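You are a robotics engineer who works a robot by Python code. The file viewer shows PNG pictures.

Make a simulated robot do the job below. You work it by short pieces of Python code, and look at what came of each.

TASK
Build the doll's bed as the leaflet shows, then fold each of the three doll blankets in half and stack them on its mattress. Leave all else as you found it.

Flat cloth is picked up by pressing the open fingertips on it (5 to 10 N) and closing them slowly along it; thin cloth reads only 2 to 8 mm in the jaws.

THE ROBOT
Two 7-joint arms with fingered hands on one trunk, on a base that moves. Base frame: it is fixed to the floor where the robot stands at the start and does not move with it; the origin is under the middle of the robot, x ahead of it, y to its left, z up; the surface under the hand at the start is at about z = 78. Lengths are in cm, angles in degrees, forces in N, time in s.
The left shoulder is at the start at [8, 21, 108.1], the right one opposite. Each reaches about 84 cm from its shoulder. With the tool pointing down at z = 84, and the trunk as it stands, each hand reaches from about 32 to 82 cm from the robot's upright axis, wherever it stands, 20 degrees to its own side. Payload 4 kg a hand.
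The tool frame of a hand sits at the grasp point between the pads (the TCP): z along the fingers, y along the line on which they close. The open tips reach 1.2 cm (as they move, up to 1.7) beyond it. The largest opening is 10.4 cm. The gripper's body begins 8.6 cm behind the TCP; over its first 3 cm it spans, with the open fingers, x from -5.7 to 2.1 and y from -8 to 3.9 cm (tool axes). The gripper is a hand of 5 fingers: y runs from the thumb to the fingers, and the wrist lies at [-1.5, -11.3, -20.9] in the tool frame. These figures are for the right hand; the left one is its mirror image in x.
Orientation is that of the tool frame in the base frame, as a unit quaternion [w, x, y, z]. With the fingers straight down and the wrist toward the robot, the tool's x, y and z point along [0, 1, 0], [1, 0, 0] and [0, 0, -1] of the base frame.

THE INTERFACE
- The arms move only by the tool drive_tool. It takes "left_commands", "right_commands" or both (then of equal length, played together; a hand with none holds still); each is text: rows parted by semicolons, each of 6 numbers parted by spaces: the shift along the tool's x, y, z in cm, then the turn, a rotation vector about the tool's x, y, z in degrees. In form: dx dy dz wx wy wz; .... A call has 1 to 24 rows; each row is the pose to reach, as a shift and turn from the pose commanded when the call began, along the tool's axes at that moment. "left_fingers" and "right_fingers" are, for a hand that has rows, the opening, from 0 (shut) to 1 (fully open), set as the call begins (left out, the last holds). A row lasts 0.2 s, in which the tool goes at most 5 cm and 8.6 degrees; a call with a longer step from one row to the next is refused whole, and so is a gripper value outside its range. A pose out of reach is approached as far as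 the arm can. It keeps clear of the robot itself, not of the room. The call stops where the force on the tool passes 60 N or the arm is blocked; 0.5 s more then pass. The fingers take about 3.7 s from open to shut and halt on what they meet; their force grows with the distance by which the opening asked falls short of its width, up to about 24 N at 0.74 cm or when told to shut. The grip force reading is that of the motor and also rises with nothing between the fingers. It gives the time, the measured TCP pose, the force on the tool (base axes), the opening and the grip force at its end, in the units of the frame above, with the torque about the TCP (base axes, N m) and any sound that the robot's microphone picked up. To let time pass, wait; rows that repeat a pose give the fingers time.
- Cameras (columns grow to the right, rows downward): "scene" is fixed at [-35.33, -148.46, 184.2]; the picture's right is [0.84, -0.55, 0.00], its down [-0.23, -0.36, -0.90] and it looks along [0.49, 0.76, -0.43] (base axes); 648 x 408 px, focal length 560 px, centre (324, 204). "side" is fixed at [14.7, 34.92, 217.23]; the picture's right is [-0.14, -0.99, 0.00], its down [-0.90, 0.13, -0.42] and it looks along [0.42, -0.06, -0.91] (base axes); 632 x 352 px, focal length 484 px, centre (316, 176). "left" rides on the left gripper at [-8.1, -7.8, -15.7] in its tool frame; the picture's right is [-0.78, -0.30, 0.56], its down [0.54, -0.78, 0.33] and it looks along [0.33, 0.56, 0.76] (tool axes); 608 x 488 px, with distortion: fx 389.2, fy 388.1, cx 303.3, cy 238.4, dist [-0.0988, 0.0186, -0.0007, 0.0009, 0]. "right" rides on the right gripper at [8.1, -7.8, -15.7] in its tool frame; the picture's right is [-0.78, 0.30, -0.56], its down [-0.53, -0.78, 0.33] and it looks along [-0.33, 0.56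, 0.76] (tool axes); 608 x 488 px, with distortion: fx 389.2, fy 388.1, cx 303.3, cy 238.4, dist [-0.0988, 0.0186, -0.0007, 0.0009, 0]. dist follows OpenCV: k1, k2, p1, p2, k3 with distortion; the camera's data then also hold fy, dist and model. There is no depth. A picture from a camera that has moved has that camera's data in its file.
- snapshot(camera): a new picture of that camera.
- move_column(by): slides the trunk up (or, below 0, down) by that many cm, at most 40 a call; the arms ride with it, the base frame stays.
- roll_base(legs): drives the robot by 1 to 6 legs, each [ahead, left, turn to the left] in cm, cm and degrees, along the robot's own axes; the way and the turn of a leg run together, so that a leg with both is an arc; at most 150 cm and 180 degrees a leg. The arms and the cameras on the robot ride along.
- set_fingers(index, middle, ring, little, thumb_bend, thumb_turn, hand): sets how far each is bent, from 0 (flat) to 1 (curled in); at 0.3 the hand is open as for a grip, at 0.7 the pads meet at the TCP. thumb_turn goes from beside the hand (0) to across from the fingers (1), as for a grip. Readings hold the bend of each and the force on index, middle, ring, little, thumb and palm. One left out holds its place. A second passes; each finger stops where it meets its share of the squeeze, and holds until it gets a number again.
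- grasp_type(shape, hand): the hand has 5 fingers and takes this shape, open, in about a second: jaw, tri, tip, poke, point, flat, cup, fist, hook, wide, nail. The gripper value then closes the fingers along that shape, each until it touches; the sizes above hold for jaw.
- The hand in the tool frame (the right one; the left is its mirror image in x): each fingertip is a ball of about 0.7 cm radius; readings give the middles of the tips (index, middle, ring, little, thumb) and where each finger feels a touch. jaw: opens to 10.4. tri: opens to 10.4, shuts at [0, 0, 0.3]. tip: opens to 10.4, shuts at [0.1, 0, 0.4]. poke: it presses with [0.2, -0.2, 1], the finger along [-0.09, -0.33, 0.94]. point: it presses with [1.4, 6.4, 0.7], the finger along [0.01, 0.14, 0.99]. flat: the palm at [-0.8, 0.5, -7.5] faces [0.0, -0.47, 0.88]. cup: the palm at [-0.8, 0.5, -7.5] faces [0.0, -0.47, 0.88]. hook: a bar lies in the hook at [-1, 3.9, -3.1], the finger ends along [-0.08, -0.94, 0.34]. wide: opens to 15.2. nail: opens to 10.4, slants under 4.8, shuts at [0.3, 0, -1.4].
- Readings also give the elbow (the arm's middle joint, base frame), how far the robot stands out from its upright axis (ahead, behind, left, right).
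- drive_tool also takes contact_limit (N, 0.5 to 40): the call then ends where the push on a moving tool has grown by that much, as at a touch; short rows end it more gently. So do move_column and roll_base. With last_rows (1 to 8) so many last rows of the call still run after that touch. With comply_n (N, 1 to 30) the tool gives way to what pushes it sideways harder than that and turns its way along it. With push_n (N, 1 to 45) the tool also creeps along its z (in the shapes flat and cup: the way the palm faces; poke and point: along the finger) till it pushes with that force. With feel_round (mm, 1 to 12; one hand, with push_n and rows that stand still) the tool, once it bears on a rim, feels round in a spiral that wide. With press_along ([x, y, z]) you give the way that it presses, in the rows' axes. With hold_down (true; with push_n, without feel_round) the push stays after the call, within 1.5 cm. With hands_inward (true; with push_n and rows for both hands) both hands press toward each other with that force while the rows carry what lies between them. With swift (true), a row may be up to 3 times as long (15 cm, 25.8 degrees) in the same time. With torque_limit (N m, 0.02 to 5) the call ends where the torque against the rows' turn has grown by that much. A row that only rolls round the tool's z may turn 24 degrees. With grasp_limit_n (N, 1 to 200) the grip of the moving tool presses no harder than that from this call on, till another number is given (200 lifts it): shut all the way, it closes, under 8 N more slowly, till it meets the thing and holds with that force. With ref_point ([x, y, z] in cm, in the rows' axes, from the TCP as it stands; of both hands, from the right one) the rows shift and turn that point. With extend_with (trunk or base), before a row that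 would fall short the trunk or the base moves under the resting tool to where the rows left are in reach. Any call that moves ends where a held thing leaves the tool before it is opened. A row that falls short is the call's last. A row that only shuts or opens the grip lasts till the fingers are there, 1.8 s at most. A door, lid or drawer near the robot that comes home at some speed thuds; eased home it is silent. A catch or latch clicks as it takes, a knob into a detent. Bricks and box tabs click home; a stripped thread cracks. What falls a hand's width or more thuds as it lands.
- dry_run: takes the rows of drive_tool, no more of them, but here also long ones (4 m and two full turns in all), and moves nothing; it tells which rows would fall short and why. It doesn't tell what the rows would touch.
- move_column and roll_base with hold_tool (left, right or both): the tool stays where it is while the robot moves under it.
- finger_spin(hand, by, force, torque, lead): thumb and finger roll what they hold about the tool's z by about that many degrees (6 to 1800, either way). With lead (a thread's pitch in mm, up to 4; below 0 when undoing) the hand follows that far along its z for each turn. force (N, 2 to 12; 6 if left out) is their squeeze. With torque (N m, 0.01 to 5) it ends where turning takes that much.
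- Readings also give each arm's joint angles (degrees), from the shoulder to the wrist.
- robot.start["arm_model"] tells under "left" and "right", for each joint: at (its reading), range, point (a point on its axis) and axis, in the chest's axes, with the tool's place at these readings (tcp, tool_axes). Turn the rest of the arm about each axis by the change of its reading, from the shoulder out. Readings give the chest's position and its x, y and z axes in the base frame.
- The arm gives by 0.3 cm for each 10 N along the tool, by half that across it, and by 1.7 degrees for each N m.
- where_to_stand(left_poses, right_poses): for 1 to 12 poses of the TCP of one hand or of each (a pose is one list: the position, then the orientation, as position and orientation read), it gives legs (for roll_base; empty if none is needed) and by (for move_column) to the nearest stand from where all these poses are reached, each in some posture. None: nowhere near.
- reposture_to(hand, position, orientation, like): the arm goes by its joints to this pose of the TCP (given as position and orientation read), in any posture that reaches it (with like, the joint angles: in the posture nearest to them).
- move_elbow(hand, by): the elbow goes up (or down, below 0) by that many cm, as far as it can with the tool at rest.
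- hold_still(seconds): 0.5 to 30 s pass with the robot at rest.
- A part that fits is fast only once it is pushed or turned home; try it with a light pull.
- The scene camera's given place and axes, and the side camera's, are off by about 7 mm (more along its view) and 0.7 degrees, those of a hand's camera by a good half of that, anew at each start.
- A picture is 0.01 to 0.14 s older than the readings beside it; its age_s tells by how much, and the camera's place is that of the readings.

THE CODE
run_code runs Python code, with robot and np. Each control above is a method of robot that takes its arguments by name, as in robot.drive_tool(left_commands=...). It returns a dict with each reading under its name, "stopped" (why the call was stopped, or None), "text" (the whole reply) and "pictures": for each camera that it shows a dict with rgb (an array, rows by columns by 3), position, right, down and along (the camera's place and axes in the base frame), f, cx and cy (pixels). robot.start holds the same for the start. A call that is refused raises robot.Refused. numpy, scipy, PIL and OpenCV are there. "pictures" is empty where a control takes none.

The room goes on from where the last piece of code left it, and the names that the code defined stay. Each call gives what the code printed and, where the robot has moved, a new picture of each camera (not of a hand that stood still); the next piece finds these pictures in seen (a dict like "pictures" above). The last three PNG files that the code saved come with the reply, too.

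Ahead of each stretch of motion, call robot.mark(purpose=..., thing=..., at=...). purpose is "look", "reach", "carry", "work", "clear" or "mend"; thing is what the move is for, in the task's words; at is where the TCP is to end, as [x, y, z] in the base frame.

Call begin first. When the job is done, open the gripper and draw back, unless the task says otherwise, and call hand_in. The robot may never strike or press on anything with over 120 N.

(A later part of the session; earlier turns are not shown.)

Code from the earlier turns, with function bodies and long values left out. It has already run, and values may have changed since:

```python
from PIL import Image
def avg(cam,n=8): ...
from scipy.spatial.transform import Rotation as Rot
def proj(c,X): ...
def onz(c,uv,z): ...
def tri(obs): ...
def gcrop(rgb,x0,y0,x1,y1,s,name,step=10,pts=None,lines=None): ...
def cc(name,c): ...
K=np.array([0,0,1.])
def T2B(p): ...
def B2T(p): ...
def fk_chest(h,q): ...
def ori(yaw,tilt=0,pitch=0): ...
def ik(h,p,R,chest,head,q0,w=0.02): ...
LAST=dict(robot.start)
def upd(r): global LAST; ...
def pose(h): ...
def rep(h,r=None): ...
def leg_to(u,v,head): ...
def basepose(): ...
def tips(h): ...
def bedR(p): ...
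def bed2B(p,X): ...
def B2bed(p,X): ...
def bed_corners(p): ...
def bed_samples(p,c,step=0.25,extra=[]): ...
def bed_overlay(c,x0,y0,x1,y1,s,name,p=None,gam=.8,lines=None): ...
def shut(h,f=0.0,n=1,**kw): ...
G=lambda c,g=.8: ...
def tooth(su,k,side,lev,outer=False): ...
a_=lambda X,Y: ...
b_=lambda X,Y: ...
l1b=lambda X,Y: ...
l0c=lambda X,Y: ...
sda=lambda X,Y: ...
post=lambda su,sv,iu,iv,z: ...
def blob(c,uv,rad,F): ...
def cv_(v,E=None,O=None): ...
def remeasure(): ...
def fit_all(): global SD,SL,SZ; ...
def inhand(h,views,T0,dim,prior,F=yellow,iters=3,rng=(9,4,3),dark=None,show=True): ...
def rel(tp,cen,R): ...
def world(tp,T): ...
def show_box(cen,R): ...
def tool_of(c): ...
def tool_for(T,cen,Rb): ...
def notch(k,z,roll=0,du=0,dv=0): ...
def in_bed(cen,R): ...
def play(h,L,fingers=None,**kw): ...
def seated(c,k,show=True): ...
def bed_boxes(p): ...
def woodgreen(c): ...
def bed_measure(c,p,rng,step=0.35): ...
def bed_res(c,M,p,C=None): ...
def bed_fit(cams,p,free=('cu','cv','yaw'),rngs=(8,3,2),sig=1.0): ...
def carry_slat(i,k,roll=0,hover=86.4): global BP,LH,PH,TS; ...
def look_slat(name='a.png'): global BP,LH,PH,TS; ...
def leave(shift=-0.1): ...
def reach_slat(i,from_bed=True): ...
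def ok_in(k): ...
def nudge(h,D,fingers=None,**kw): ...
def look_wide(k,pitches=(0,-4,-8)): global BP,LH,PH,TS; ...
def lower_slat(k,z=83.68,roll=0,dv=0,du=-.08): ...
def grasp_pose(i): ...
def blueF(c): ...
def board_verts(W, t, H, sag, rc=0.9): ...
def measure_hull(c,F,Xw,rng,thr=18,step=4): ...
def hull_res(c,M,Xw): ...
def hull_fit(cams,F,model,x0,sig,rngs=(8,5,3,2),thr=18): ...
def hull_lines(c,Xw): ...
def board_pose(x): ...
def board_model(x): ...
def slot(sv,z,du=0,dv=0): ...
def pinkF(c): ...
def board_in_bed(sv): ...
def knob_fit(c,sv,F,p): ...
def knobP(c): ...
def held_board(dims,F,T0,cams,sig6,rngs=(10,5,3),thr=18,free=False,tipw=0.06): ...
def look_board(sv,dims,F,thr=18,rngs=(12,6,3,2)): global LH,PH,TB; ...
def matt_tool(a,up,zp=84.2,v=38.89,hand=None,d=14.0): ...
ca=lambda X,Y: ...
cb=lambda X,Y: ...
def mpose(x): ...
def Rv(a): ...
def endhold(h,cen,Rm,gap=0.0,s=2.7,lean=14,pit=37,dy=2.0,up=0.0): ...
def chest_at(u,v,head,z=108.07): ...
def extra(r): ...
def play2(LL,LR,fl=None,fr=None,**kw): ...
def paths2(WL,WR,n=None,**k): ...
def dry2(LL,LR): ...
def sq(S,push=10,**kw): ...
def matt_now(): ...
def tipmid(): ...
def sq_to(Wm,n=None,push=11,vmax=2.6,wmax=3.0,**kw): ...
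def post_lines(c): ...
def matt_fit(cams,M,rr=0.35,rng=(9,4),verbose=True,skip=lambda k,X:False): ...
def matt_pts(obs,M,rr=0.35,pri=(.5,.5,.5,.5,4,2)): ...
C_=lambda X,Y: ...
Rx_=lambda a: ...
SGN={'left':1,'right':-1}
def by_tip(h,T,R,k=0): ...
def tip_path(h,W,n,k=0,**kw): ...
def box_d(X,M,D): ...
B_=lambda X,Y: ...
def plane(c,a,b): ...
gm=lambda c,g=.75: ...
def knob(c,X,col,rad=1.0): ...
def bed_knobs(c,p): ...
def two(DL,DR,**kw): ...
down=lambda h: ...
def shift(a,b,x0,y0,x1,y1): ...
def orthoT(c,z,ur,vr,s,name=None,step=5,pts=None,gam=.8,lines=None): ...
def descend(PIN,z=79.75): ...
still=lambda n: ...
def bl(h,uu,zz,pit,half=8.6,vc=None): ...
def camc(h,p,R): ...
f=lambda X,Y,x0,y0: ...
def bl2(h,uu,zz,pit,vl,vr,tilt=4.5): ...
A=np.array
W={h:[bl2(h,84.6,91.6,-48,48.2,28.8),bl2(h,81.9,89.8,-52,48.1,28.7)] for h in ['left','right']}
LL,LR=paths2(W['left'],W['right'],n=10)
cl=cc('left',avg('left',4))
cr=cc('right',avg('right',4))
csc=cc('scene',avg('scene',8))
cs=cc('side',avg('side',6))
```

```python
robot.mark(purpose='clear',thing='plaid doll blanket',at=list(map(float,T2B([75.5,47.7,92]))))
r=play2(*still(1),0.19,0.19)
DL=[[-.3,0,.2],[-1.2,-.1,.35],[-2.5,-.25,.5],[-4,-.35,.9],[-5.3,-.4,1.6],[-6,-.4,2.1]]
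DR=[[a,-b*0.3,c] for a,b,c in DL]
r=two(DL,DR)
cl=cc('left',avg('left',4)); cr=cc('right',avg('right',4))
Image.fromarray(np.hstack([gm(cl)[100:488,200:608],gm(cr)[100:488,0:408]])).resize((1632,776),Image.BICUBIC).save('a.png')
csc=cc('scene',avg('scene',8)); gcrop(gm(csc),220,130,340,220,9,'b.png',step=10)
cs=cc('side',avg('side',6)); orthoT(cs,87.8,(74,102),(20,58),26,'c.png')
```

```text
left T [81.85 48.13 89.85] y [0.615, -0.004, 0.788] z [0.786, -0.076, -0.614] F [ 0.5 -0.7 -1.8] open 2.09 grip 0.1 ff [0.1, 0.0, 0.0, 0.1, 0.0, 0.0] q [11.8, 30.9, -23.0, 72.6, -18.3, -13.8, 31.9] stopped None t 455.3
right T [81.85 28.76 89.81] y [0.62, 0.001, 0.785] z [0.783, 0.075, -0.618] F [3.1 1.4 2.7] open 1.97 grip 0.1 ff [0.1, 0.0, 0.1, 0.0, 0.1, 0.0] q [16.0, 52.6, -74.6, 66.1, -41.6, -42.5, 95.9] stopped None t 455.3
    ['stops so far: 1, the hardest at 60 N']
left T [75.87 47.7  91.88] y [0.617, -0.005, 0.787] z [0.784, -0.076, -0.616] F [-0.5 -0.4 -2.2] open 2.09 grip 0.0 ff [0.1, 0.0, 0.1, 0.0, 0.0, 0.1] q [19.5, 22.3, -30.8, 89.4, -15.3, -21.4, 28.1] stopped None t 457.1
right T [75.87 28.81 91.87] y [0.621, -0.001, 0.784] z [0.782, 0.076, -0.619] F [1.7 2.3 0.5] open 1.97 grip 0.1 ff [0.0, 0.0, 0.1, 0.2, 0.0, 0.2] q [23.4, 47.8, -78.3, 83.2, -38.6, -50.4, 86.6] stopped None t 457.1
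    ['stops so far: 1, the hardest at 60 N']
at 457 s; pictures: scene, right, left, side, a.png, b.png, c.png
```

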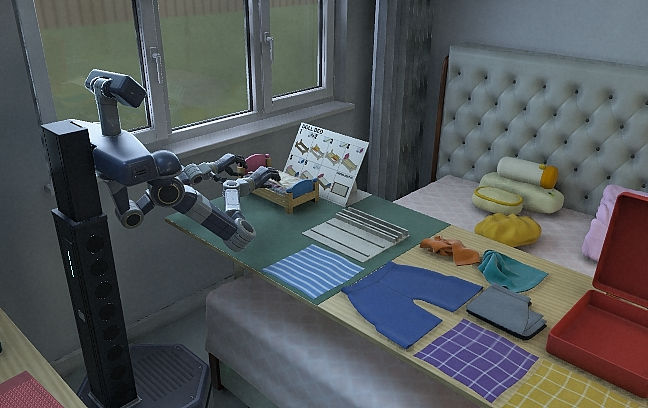

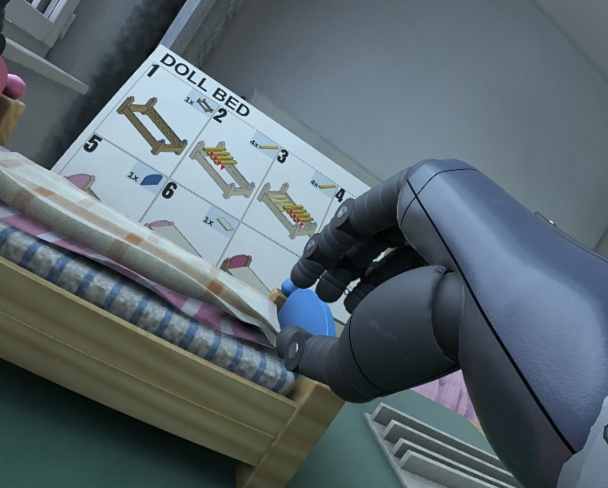

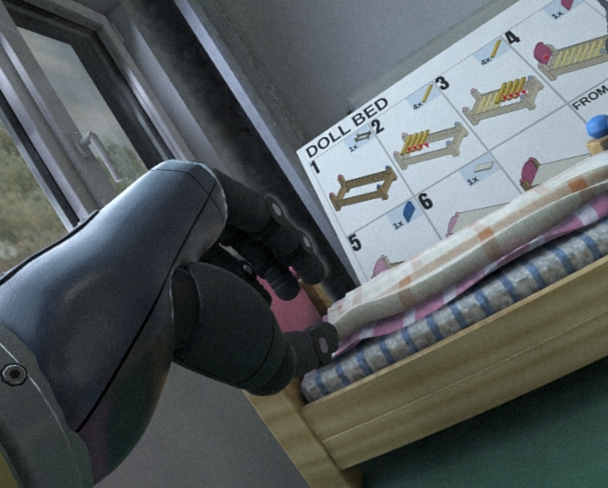

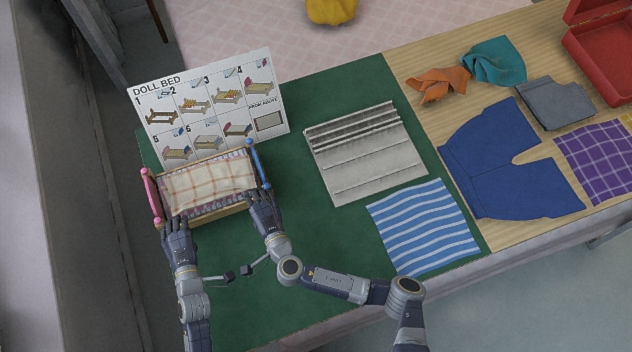

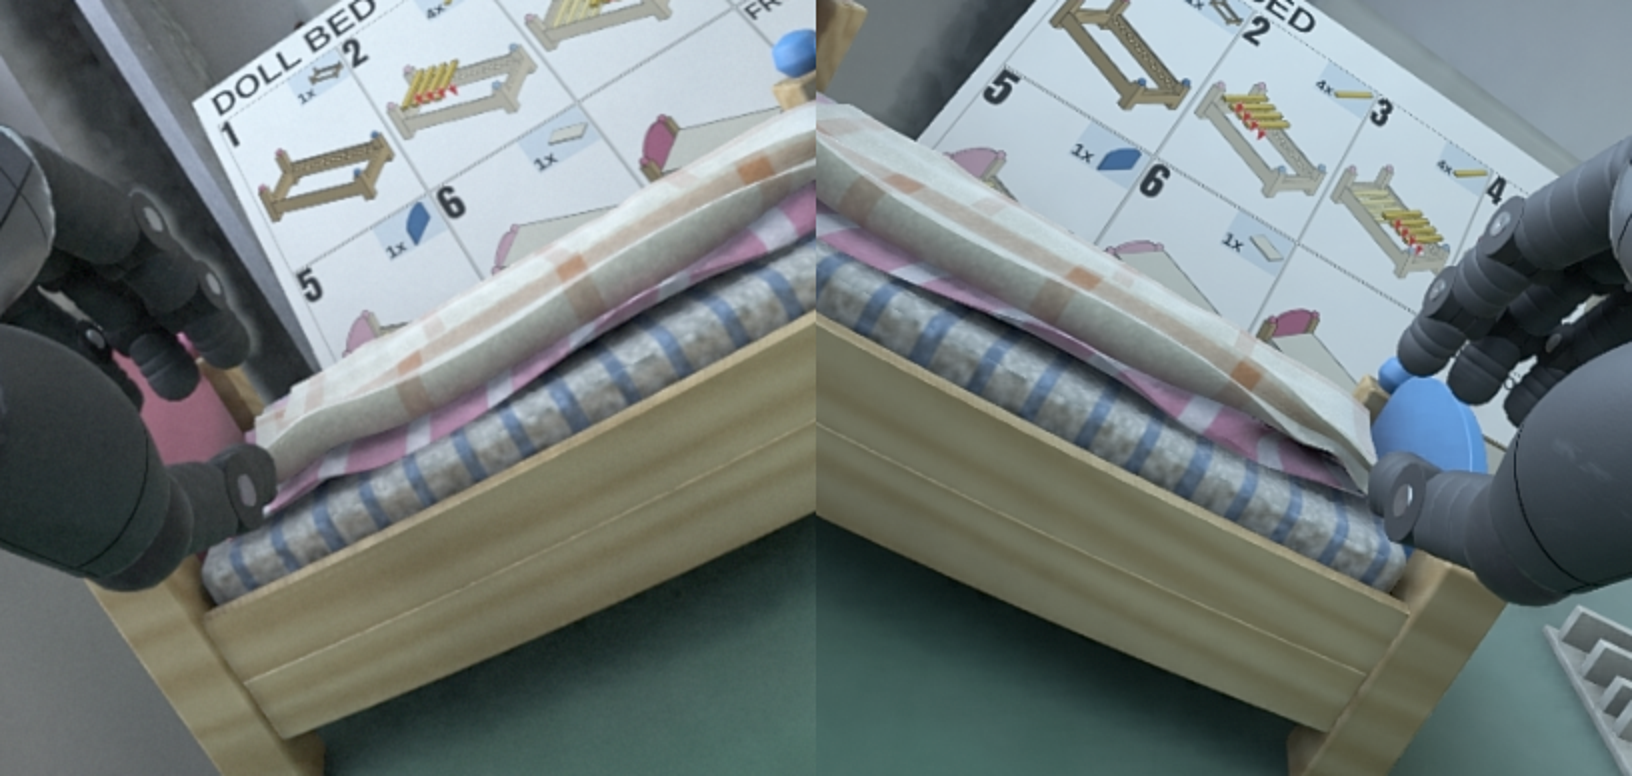

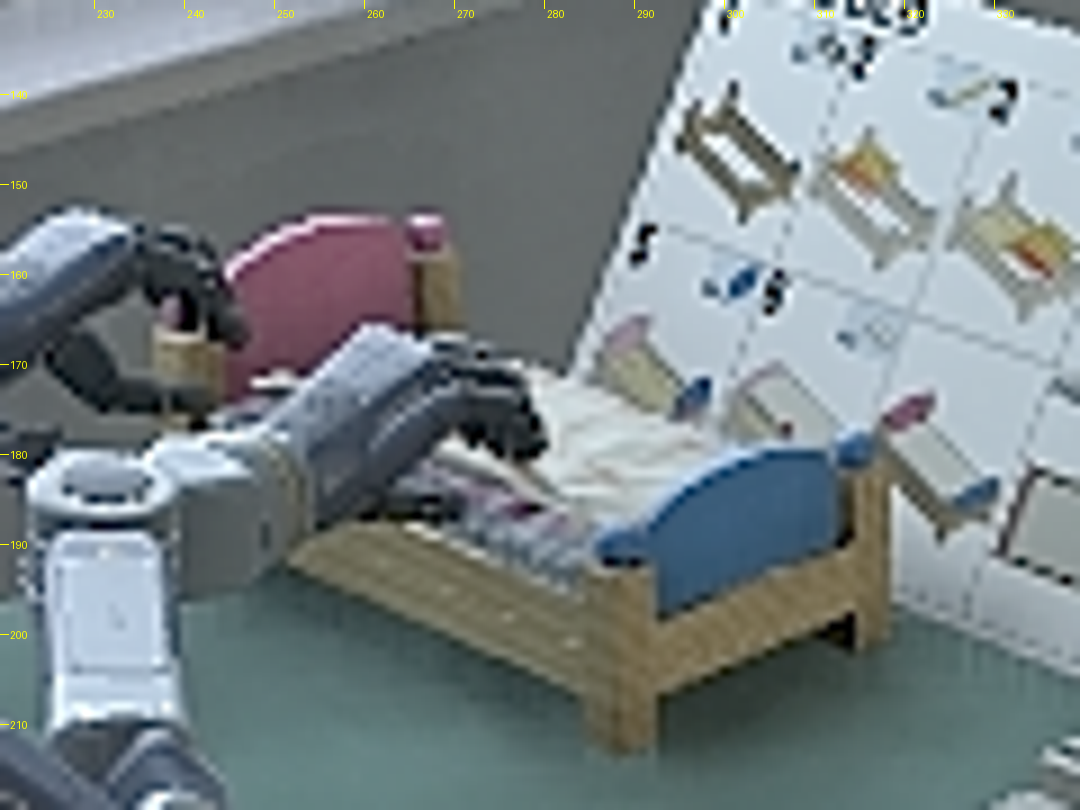

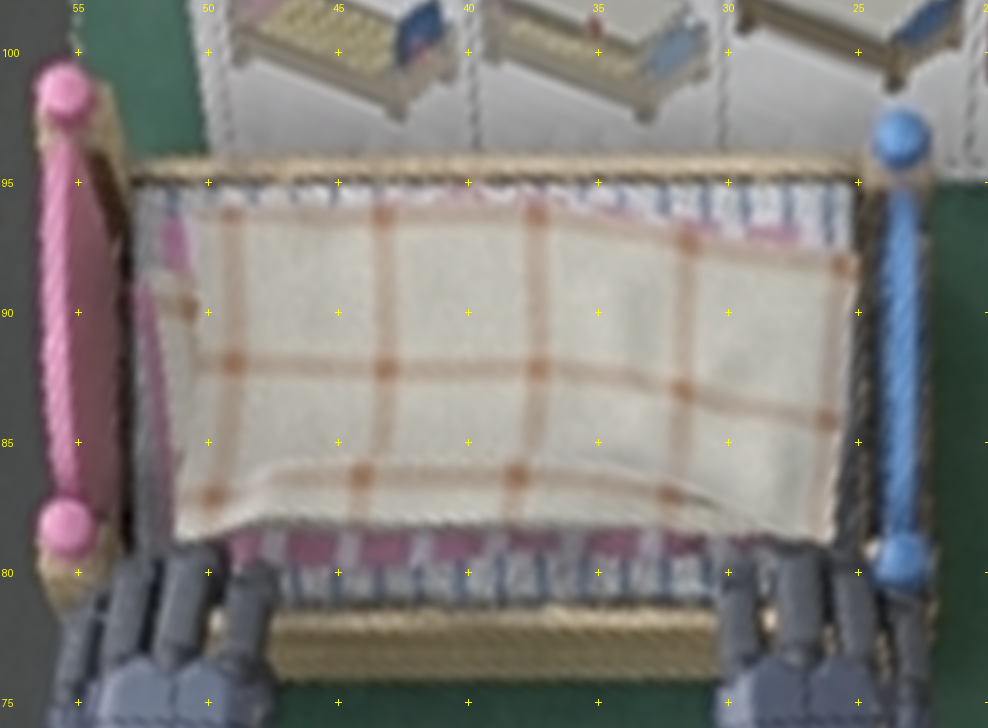

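```python
for nm,l,rr in [('13,3',(485,234),(133,238.5)),('13,2',(404.5,282.5),(45,192.5)),('13,4',(577,184.5),(215.5,287.5))]:
    X,e=tri([(cl,A(l)-.5),(cr,A(rr)-.5)]); print(nm,B2T(X),e)
cs=cc('side',avg('side',12)); orthoT(cs,78.25,(38,72),(-34,0),30,'a.png',step=2)
csc=cc('scene',avg('scene',12)); orthoT(csc,78.25,(38,72),(-34,0),30,'b.png',step=2)
for h in ['left','right']: print(h,B2T(LAST[h+'_elbow']))
```

```text
13,3 [83.91 38.07 88.51] [0.02, 0.02]
13,2 [84.65 44.22 88.08] [0.04, 0.04]
13,4 [83.7  31.91 88.39] [0.01, 0.01]
left [25.25 57.61 84.6 ]
right [35.79  0.8  92.5 ]
at 457 s; pictures: a.png, b.png
```

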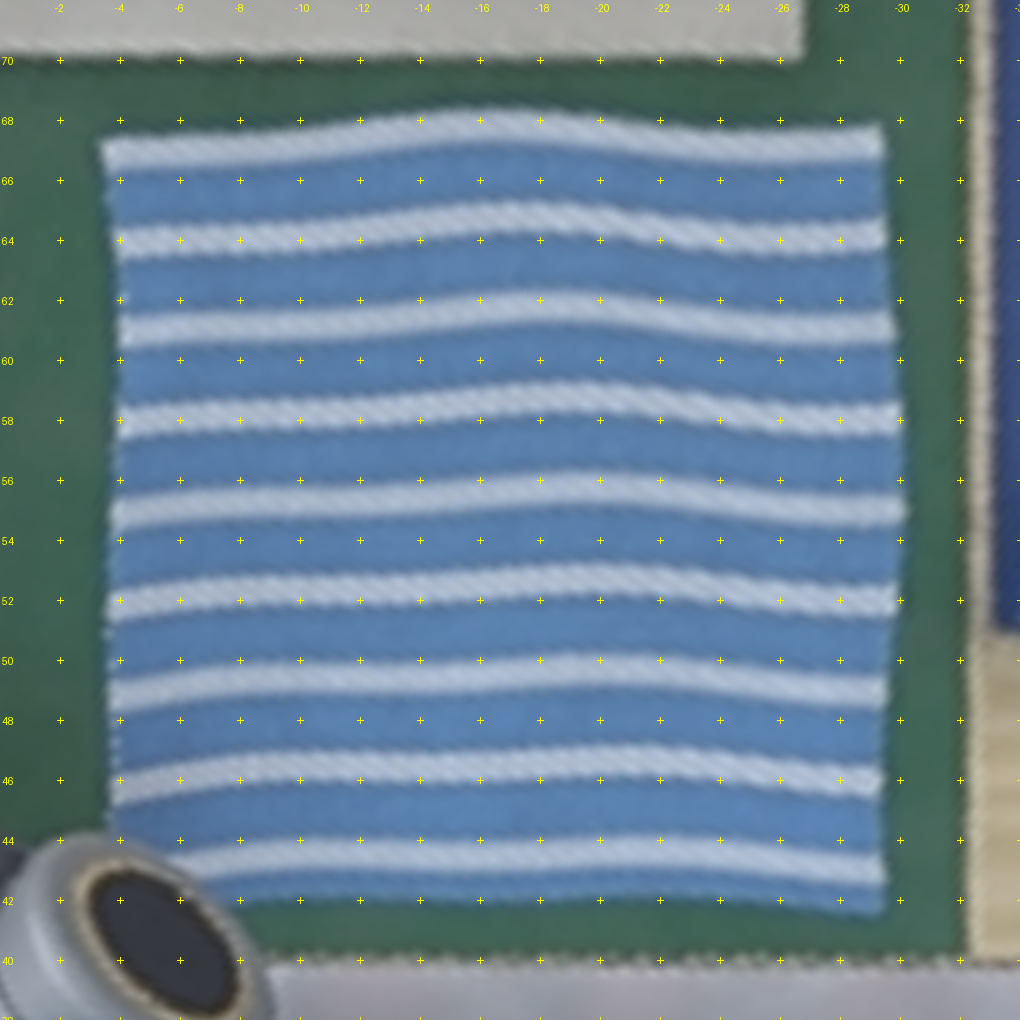

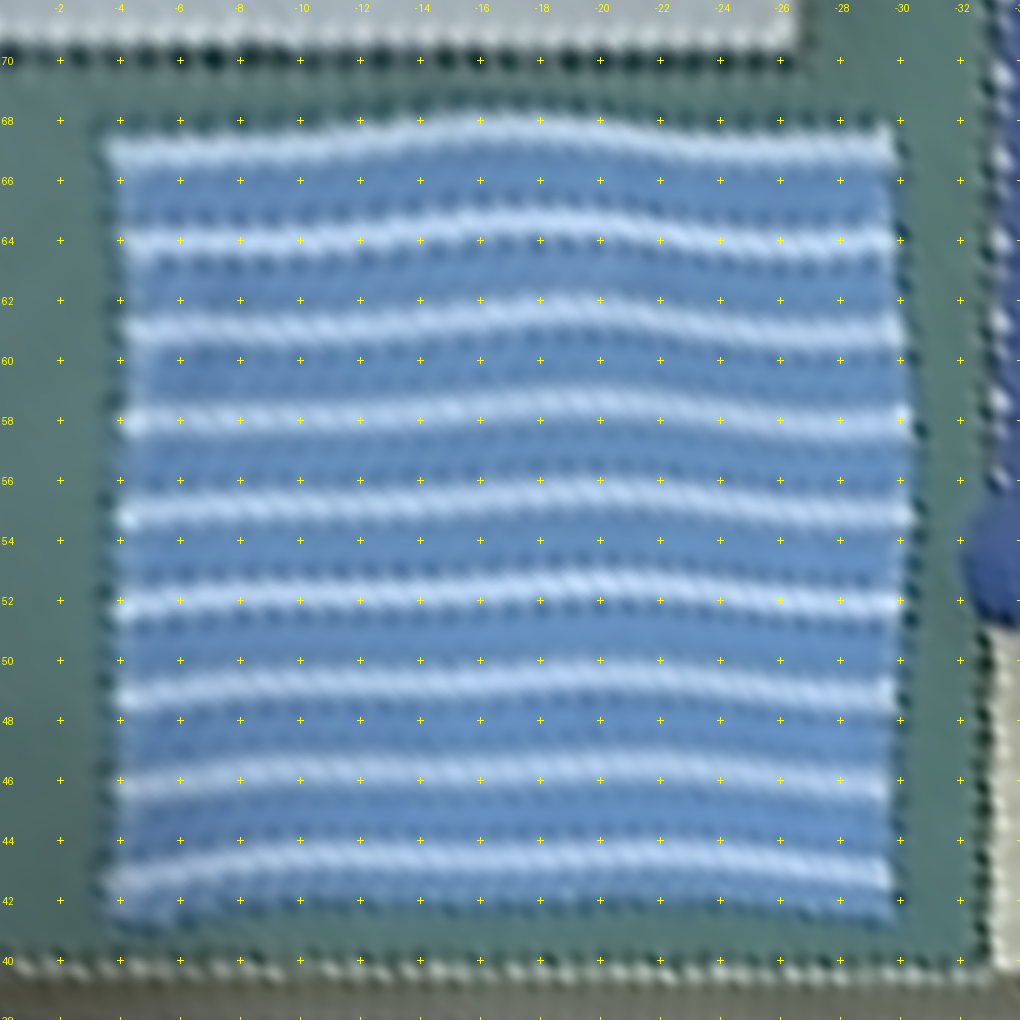

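```python
BV=9.5; dv=basepose()[0][1]-BV
PIN={'left':[54.65,-7.2],'right':[54.65,-26.8]}
RB={h:ori(0,-4.3*SGN[h],-2.3) for h in ['left','right']}
W={h:[(T2B([68,(47.7 if h=='left' else 28.4)-6,93]),ori(0,-4.5*SGN[h],-38)),(T2B([PIN[h][0]+1,PIN[h][1]+dv+3,88]),ori(0,-4.3*SGN[h],-6)),(T2B([PIN[h][0],PIN[h][1]+dv,85]),RB[h])] for h in ['left','right']}
LL,LR=paths2(W['left'],W['right'],n=15)
print([round(float(np.linalg.norm(camc('left',*a)-camc('right',*b))),1) for a,b in zip(LL,LR)])
chest=np.array(LAST['chest position']); head=LAST['robot x, y, heading'][2]; Rc=Rot.from_rotvec(K*np.radians(head)).as_matrix()
for h,L in [('left',LL),('right',LR)]:
    q=np.array(LAST[h+'_joint angles']); out=[]
    for p,Rr in L+[(T2B([PIN[h][0],PIN[h][1]+dv,79.3]),RB[h])]:
        q,e=ik(h,p,Rr,chest,head,q); out.append(B2T(chest+Rc@fk_chest(h,q)[2][3][0]).round(0).tolist())
    print(h,out,q.round(0))
ex={h:[(T2B([PIN[h][0],PIN[h][1]+dv,z]),RB[h]) for z in (82,79)] for h in ['left','right']}
r=dry2(LL+ex['left'],LR+ex['right'])
```

```text
[5.2, 5.3, 5.4, 5.5, 5.5, 5.6, 5.6, 5.6, 5.7, 5.7, 5.7, 5.7, 5.8, 5.8, 5.8]
left [[25.0, 57.0, 85.0], [25.0, 57.0, 84.0], [25.0, 57.0, 84.0], [25.0, 56.0, 84.0], [26.0, 56.0, 85.0], [28.0, 55.0, 85.0], [29.0, 54.0, 86.0], [30.0, 53.0, 86.0], [32.0, 51.0, 87.0], [33.0, 50.0, 88.0], [34.0, 48.0, 89.0], [34.0, 46.0, 90.0], [34.0, 44.0, 90.0], [34.0, 44.0, 91.0], [34.0, 43.0, 91.0], [32.0, 45.0, 89.0]] [-32.  40. -35.  75. -12. -87.  64.]
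right [[35.0, -0.0, 92.0], [34.0, -2.0, 93.0], [33.0, -4.0, 93.0], [32.0, -6.0, 93.0], [30.0, -8.0, 94.0], [28.0, -10.0, 95.0], [26.0, -12.0, 96.0], [24.0, -13.0, 97.0], [22.0, -15.0, 99.0], [20.0, -16.0, 100.0], [18.0, -17.0, 102.0], [16.0, -17.0, 103.0], [15.0, -17.0, 103.0], [14.0, -17.0, 103.0], [14.0, -17.0, 103.0], [14.0, -16.0, 100.0]] [  92.   64. -100.  102.   56.  -48.   18.]
every row is in reach
left fingertips at the last pose, as now bent (base frame): [[51.5, 27.2, 78.8], [51.2, 28.9, 78.7], [50.9, 30.6, 78.9], [50.7, 32.2, 80.0], [48.0, 27.0, 78.7]]
right fingertips at the last pose, as now bent (base frame): [[55.9, 9.3, 78.6], [56.3, 7.7, 78.5], [56.6, 6.1, 78.7], [57.3, 4.5, 79.8], [52.6, 8.0, 78.5]]
at 457 s; pictures: scene, side
```

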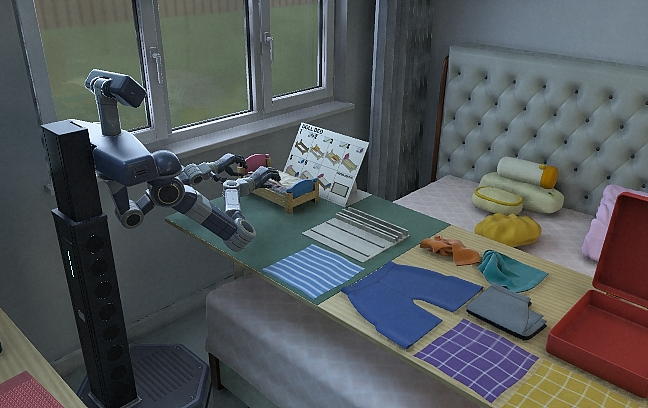

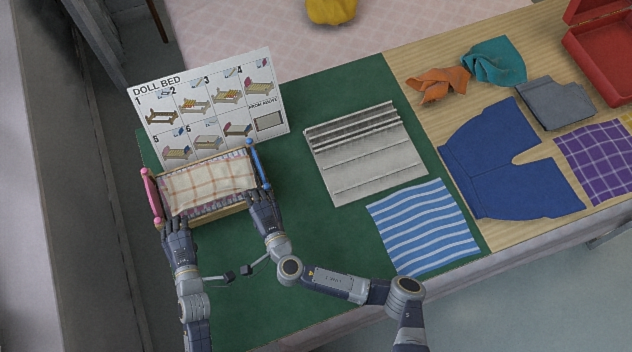

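```python
robot.mark(purpose='reach',thing='blue doll blanket (midline)',at=list(map(float,T2B(PIN['left']+[79.3]))))
r=play2(LL,LR,0.33,0.33)
print([B2T(LAST[h+'_elbow']) for h in ['left','right']])
if r['stopped'] is None:
    lg=leg_to(8.5,BV,0); print(lg)
    r=upd(robot.roll_base(legs=[lg])); rep('left'); rep('right'); extra(r); print(basepose())
cl=cc('left',avg('left',4)); cr=cc('right',avg('right',4))
orthoT(cl,78.25,(38,72),(-34,0),28,'a.png',step=2); orthoT(cr,78.25,(38,72),(-34,0),28,'b.png',step=2)
```

```text
left T [54.63 15.69 85.08] y [0.999, -0.003, 0.042] z [0.042, -0.079, -0.996] F [-0.4 -0.1 -1.6] open 3.54 grip 0.0 ff [0.1, 0.1, 0.0, 0.1, 0.1, 0.0] q [-32.5, 44.5, -32.8, 79.4, -9.7, -94.9, 60.3] stopped None t 461.1
right T [54.83 -4.06 84.88] y [0.999, 0.006, 0.043] z [0.043, 0.078, -0.996] F [1.3 0.9 1.1] open 3.36 grip 0.0 ff [0.0, 0.0, 0.1, 0.1, 0.1, 0.0] q [90.6, 71.1, -93.0, 106.3, 63.1, -53.3, 19.2] stopped None t 461.1
    ['stops so far: 1, the hardest at 60 N']
[array([33.74, 43.65, 90.4 ]), array([ 14.15, -17.  , 103.3 ])]
[-0.01, -22.74, -0.05]
left T [54.65 -7.27 85.07] y [0.999, -0.003, 0.041] z [0.041, -0.077, -0.996] F [ 0.2 -0.5 -0.9] open 3.54 grip 0.0 ff [0.0, 0.0, 0.1, 0.0, 0.1, 0.0] q [-32.2, 44.3, -32.8, 79.9, -9.7, -95.0, 60.1] stopped None t 462.8
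right T [ 54.85 -27.    84.84] y [0.999, 0.008, 0.044] z [0.043, 0.081, -0.996] F [0.4 0.6 0.5] open 3.36 grip 0.0 ff [0.0, 0.0, 0.1, 0.1, 0.1, 0.2] q [90.5, 71.1, -93.0, 106.6, 62.8, -53.5, 19.7] stopped None t 462.8
    ['stops so far: 1, the hardest at 60 N']
(array([8.1, 9.5]), np.float64(-0.049999999999998934))
at 463 s; pictures: scene, right, left, side, a.png, b.png
```

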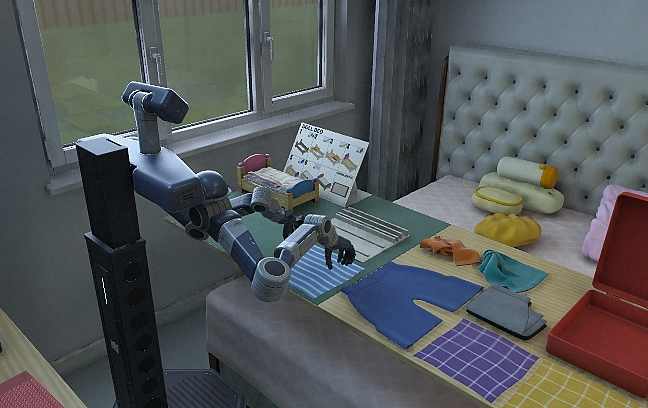

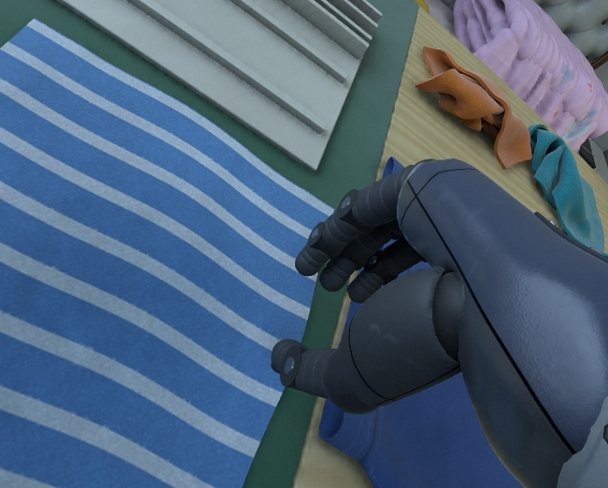

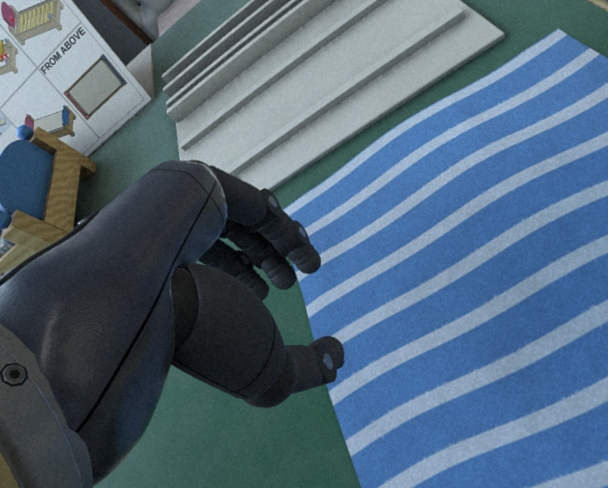

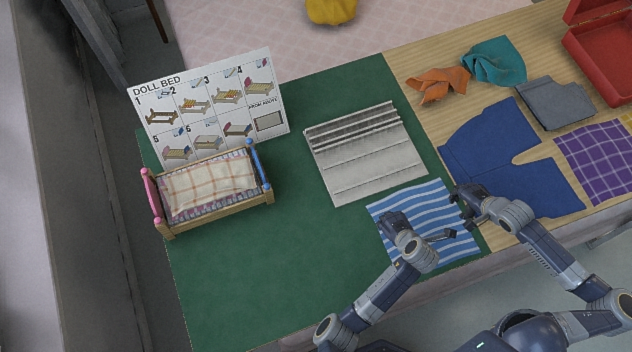

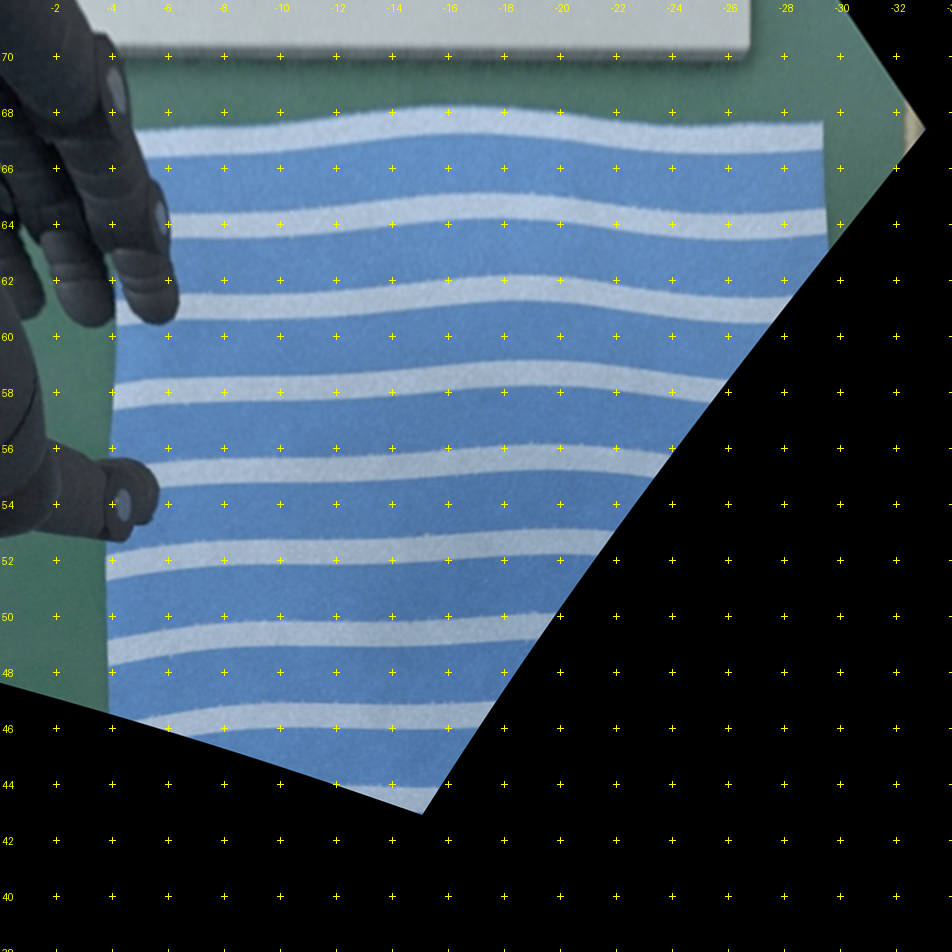

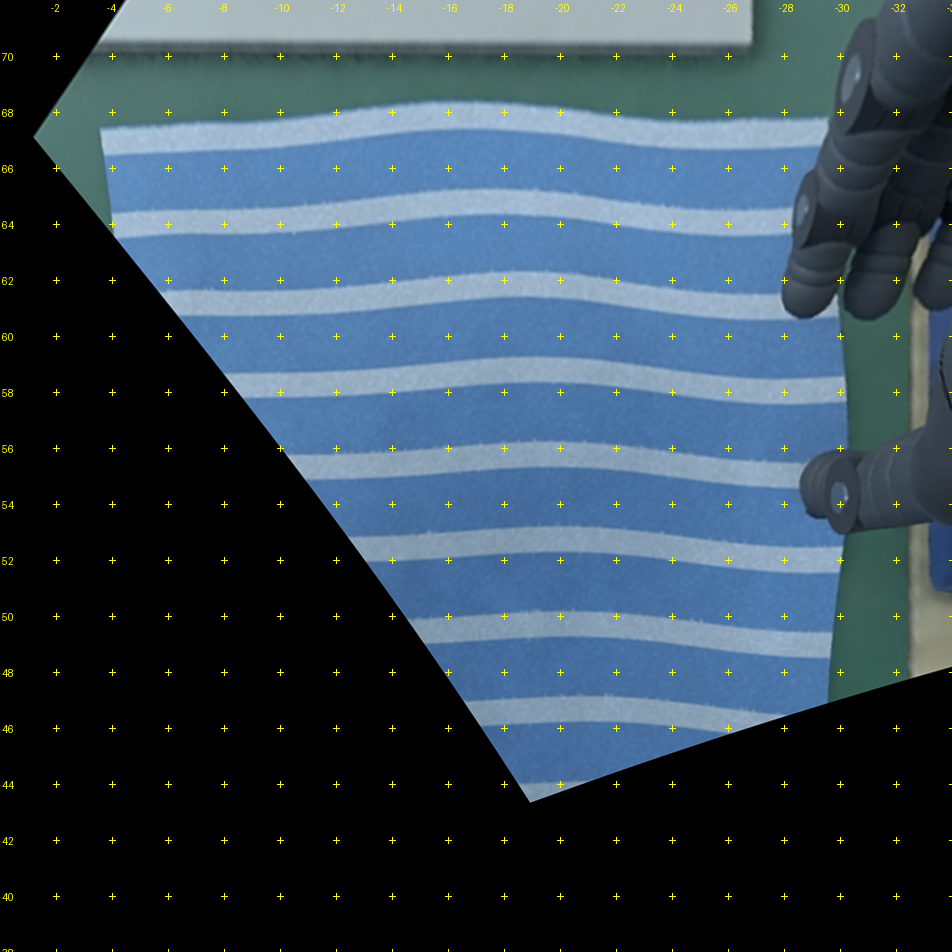

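```python
r=descend(PIN,79.6)
r=play2(*still(4),push_n=8.0)
for h in ['left','right']: print(h,LAST[h+'_fingertips'],LAST[h+'_mean force'],[B2T(t) for t in tips(h)[[0,1,4]]],B2T(LAST[h+'_elbow']))
cs=cc('side',avg('side',8)); orthoT(cs,87.8,(74,102),(20,58),26,'c.png')
```

```text
left T [54.61 -7.13 79.61] y [0.999, -0.003, 0.042] z [0.042, -0.079, -0.996] F [ 1.1 -0.2 -2.1] open 3.54 grip 0.0 ff [0.0, 0.0, 0.0, 0.0, 0.0, 0.0] q [-32.0, 39.1, -33.9, 75.9, -12.2, -87.2, 63.2] stopped None t 464.2
right T [ 54.63 -26.69  79.67] y [0.999, -0.0, 0.034] z [0.034, 0.073, -0.997] F [-0.1  0.7 -0.3] open 3.36 grip 0.0 ff [0.0, 0.0, 0.0, 0.0, 0.0, 0.1] q [91.6, 64.6, -98.8, 103.3, 55.7, -49.3, 18.6] stopped None t 464.2
    ['stops so far: 1, the hardest at 60 N']
left T [54.63 -7.24 79.33] y [0.999, -0.005, 0.039] z [0.039, -0.084, -0.996] F [-0.8  0.2 10.8] open 3.51 grip 0.1 ff [0.0, 0.0, 0.0, 0.0, 0.0, 0.0] q [-32.1, 39.2, -33.7, 75.0, -11.9, -86.2, 63.3] stopped None t 465.5
right T [ 54.67 -26.62  79.24] y [0.999, -0.0, 0.034] z [0.034, 0.073, -0.997] F [-1.1 -0.3  9.2] open 3.54 grip 0.1 ff [0.1, 0.0, 0.0, 0.0, 0.1, 0.1] q [91.1, 64.0, -99.1, 102.3, 55.4, -48.9, 18.2] stopped None t 465.5
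    ['stops so far: 1, the hardest at 60 N']
left [[-0.59, 2.42, 0.37], [1.12, 2.39, 0.48], [2.83, 2.47, 0.01], [4.31, 2.68, -1.17], [0.06, -2.48, 0.27]] [-0.11, -0.43, 6.55] [array([57.06, -7.87, 79.11]), array([57.04, -6.17, 78.85]), array([52.16, -7.19, 78.96])] [31.97 22.1  88.6 ]
right [[0.64, 2.45, 0.44], [-1.16, 2.38, 0.36], [-2.73, 2.5, 0.04], [-4.26, 2.56, -1.19], [-0.1, -2.51, 0.32]] [-0.72, 0.29, 6.03] [array([ 57.13, -25.95,  78.93]), array([ 57.06, -27.75,  78.88]), array([ 52.17, -26.69,  78.83])] [ 13.93 -38.5  100.1 ]
at 465 s; pictures: scene, right, left, side, c.png
```

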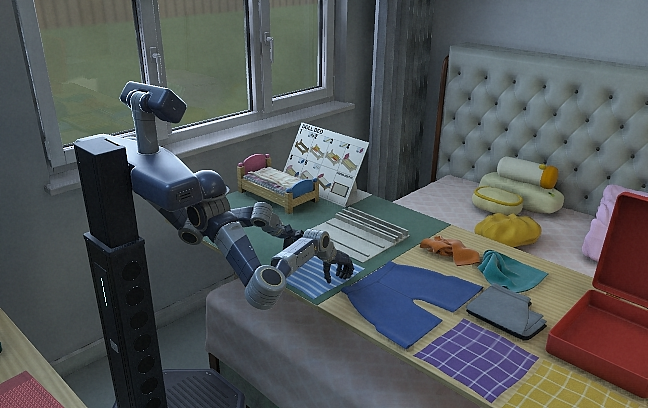

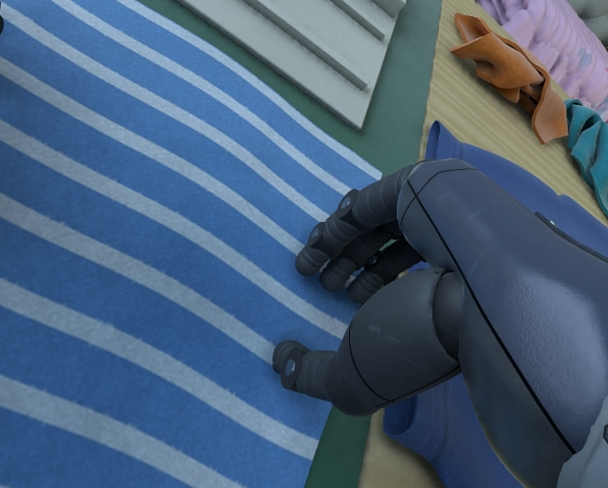

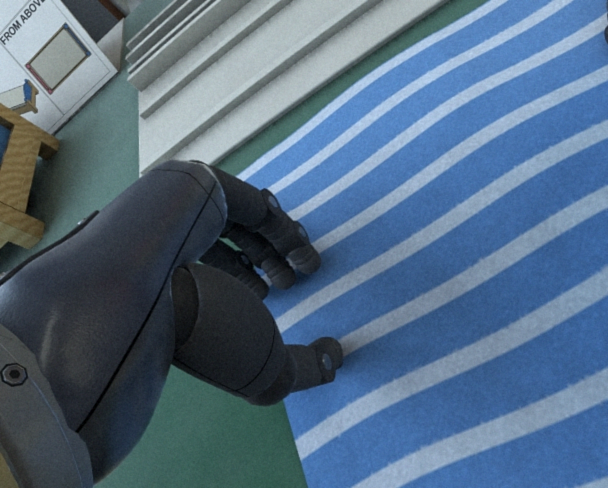

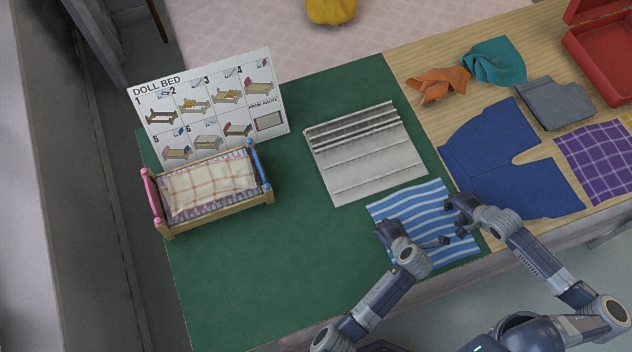

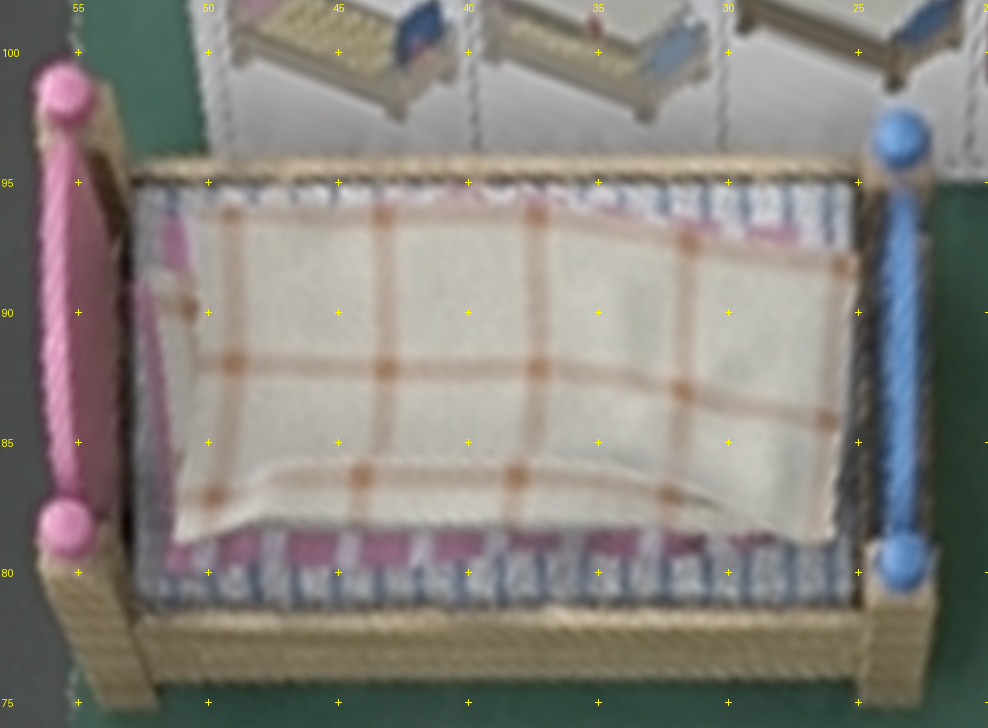

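```python
robot.mark(purpose='work',thing='blue doll blanket (pinch its midline)',at=list(map(float,pose('left')[0])))
r=play2(*still(9),0.0,0.0,push_n=8.0)
for h in ['left','right']: print(h,LAST[h+'_fingertips'],LAST[h+'_mean force'])
cl=cc('left',avg('left',3)); cr=cc('right',avg('right',3))
Image.fromarray(np.hstack([gm(cl)[150:450,200:550],gm(cr)[150:450,58:408]])).resize((1750,750),Image.BICUBIC).save('a.png')
```

```text
left T [54.73 -7.21 79.26] y [0.999, -0.0, 0.047] z [0.047, -0.078, -0.996] F [ 0.9 -0.4  7.4] open 0.0 grip 24.0 ff [0.0, 0.0, 0.0, 0.0, 0.1, 0.0] q [-32.4, 39.1, -33.8, 74.9, -12.6, -86.4, 63.8] stopped None t 469.8
right T [ 54.8  -26.56  79.04] y [0.999, 0.001, 0.048] z [0.048, 0.071, -0.996] F [1.9 1.1 7.8] open 0.0 grip 24.2 ff [0.1, 0.0, 0.1, 0.0, 0.0, 0.0] q [91.8, 63.2, -99.5, 102.7, 54.2, -47.9, 18.2] stopped None t 469.8
    ['stops so far: 1, the hardest at 60 N']
left [[-0.62, -0.2, 0.22], [0.9, -0.05, 0.29], [2.86, 0.04, -0.09], [4.31, 0.04, -1.23], [0.05, -0.92, 0.21]] [0.72, -1.1, 9.0]
right [[0.65, -0.12, 0.31], [-1.11, -0.34, 0.12], [-2.64, -0.1, 0.01], [-4.28, 0.2, -1.13], [-0.09, -0.75, -0.06]] [1.81, 1.61, 8.2]
at 470 s; pictures: scene, right, left, side, a.png
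```

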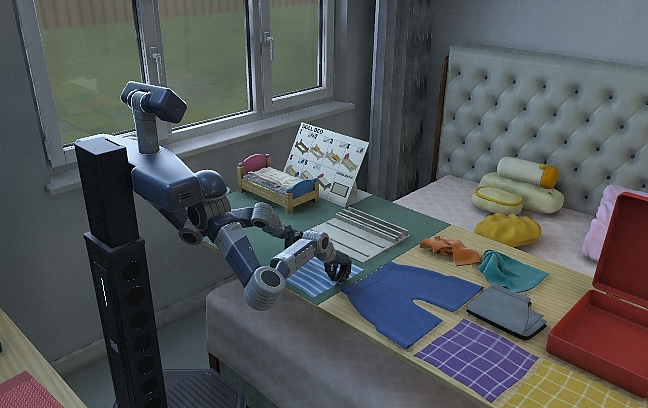

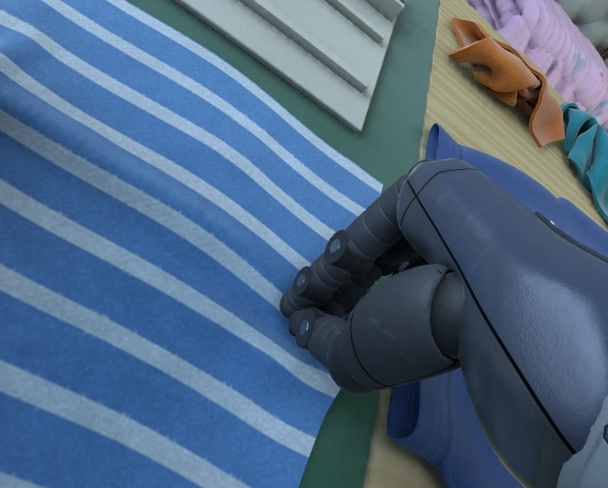

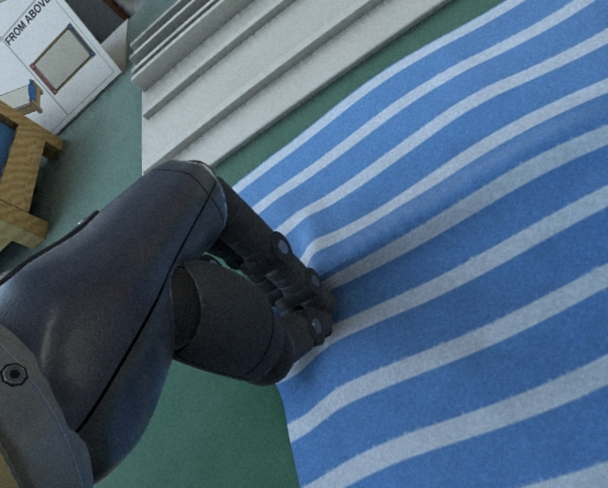

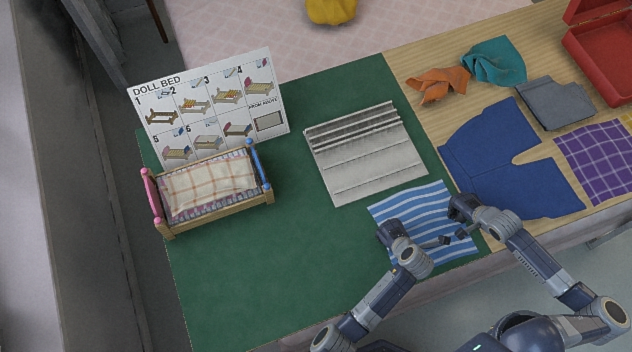

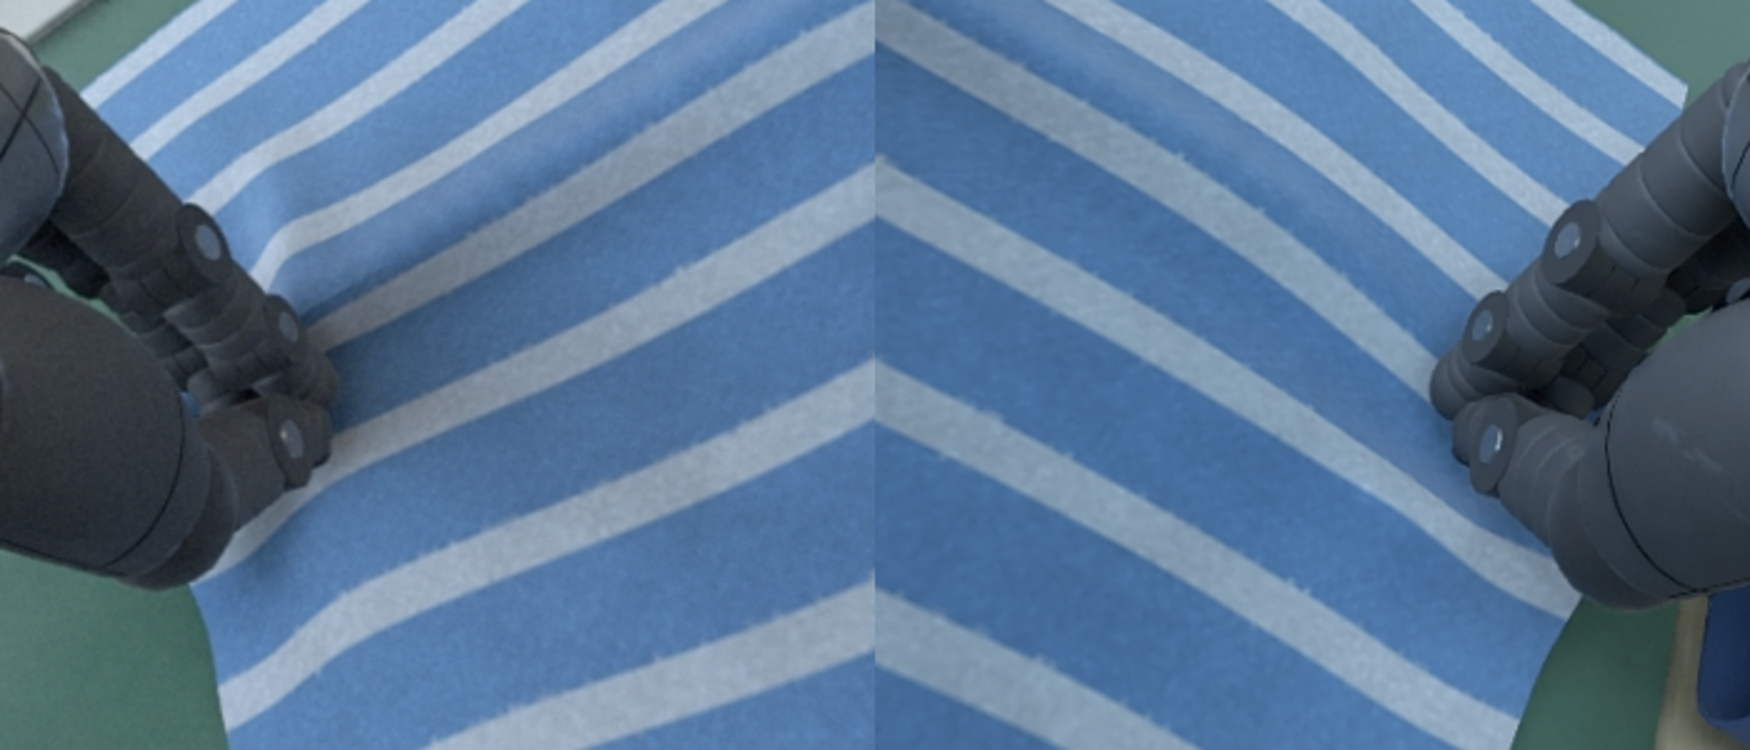

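```python
D=[[0,0,z] for z in [0.3,0.7,1.2,1.8,2.3,2.6]]
r=two(D,D)
for h in ['left','right']: print(h,LAST[h+'_fingertips'])
cl=cc('left',avg('left',4)); cr=cc('right',avg('right',4))
Image.fromarray(np.hstack([gm(cl)[150:450,200:550],gm(cr)[150:450,58:408]])).resize((1750,750),Image.BICUBIC).save('a.png')
orthoT(cl,78.25,(40,70),(-32,0),30,'b.png',step=2); orthoT(cr,78.25,(40,70),(-34,-2),30,'c.png',step=2)
```

```text
left T [54.67 -7.2  79.71] y [0.999, -0.0, 0.041] z [0.041, -0.074, -0.996] F [-0.5 -0.3 -2.2] open 0.0 grip 24.1 ff [0.0, 0.0, 0.0, 0.0, 0.0, 0.0] q [-32.4, 39.5, -33.6, 75.6, -12.4, -87.5, 63.3] stopped stopped in row 3 (right hand): the held thing left the tool; the commanded pose is now the measured one t 470.7
right T [ 54.69 -26.6   79.59] y [0.999, -0.001, 0.043] z [0.043, 0.075, -0.996] F [-0.   1.6 -0.7] open 0.0 grip 23.8 ff [0.0, 0.0, 0.0, 0.0, 0.0, 0.1] q [91.8, 63.9, -98.7, 103.4, 55.1, -49.1, 18.4] stopped stopped in row 3 (right hand): the held thing left the tool; the commanded pose is now the measured one t 470.7
    ['stops so far: 1, the hardest at 60 N', 'stopped in row 3 (right hand): the held thing left the tool; the commanded pose is now the measured one']
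left [[-0.51, -0.11, 0.27], [0.97, -0.31, 0.28], [2.86, 0.04, -0.09], [4.31, 0.04, -1.23], [0.09, -0.61, 0.08]]
right [[0.65, -0.12, 0.31], [-1.17, -0.27, 0.15], [-2.76, 0.01, 0.01], [-4.28, 0.2, -1.13], [-0.18, -0.53, 0.03]]
at 471 s; pictures: scene, right, left, side, a.png, b.png, c.png
```

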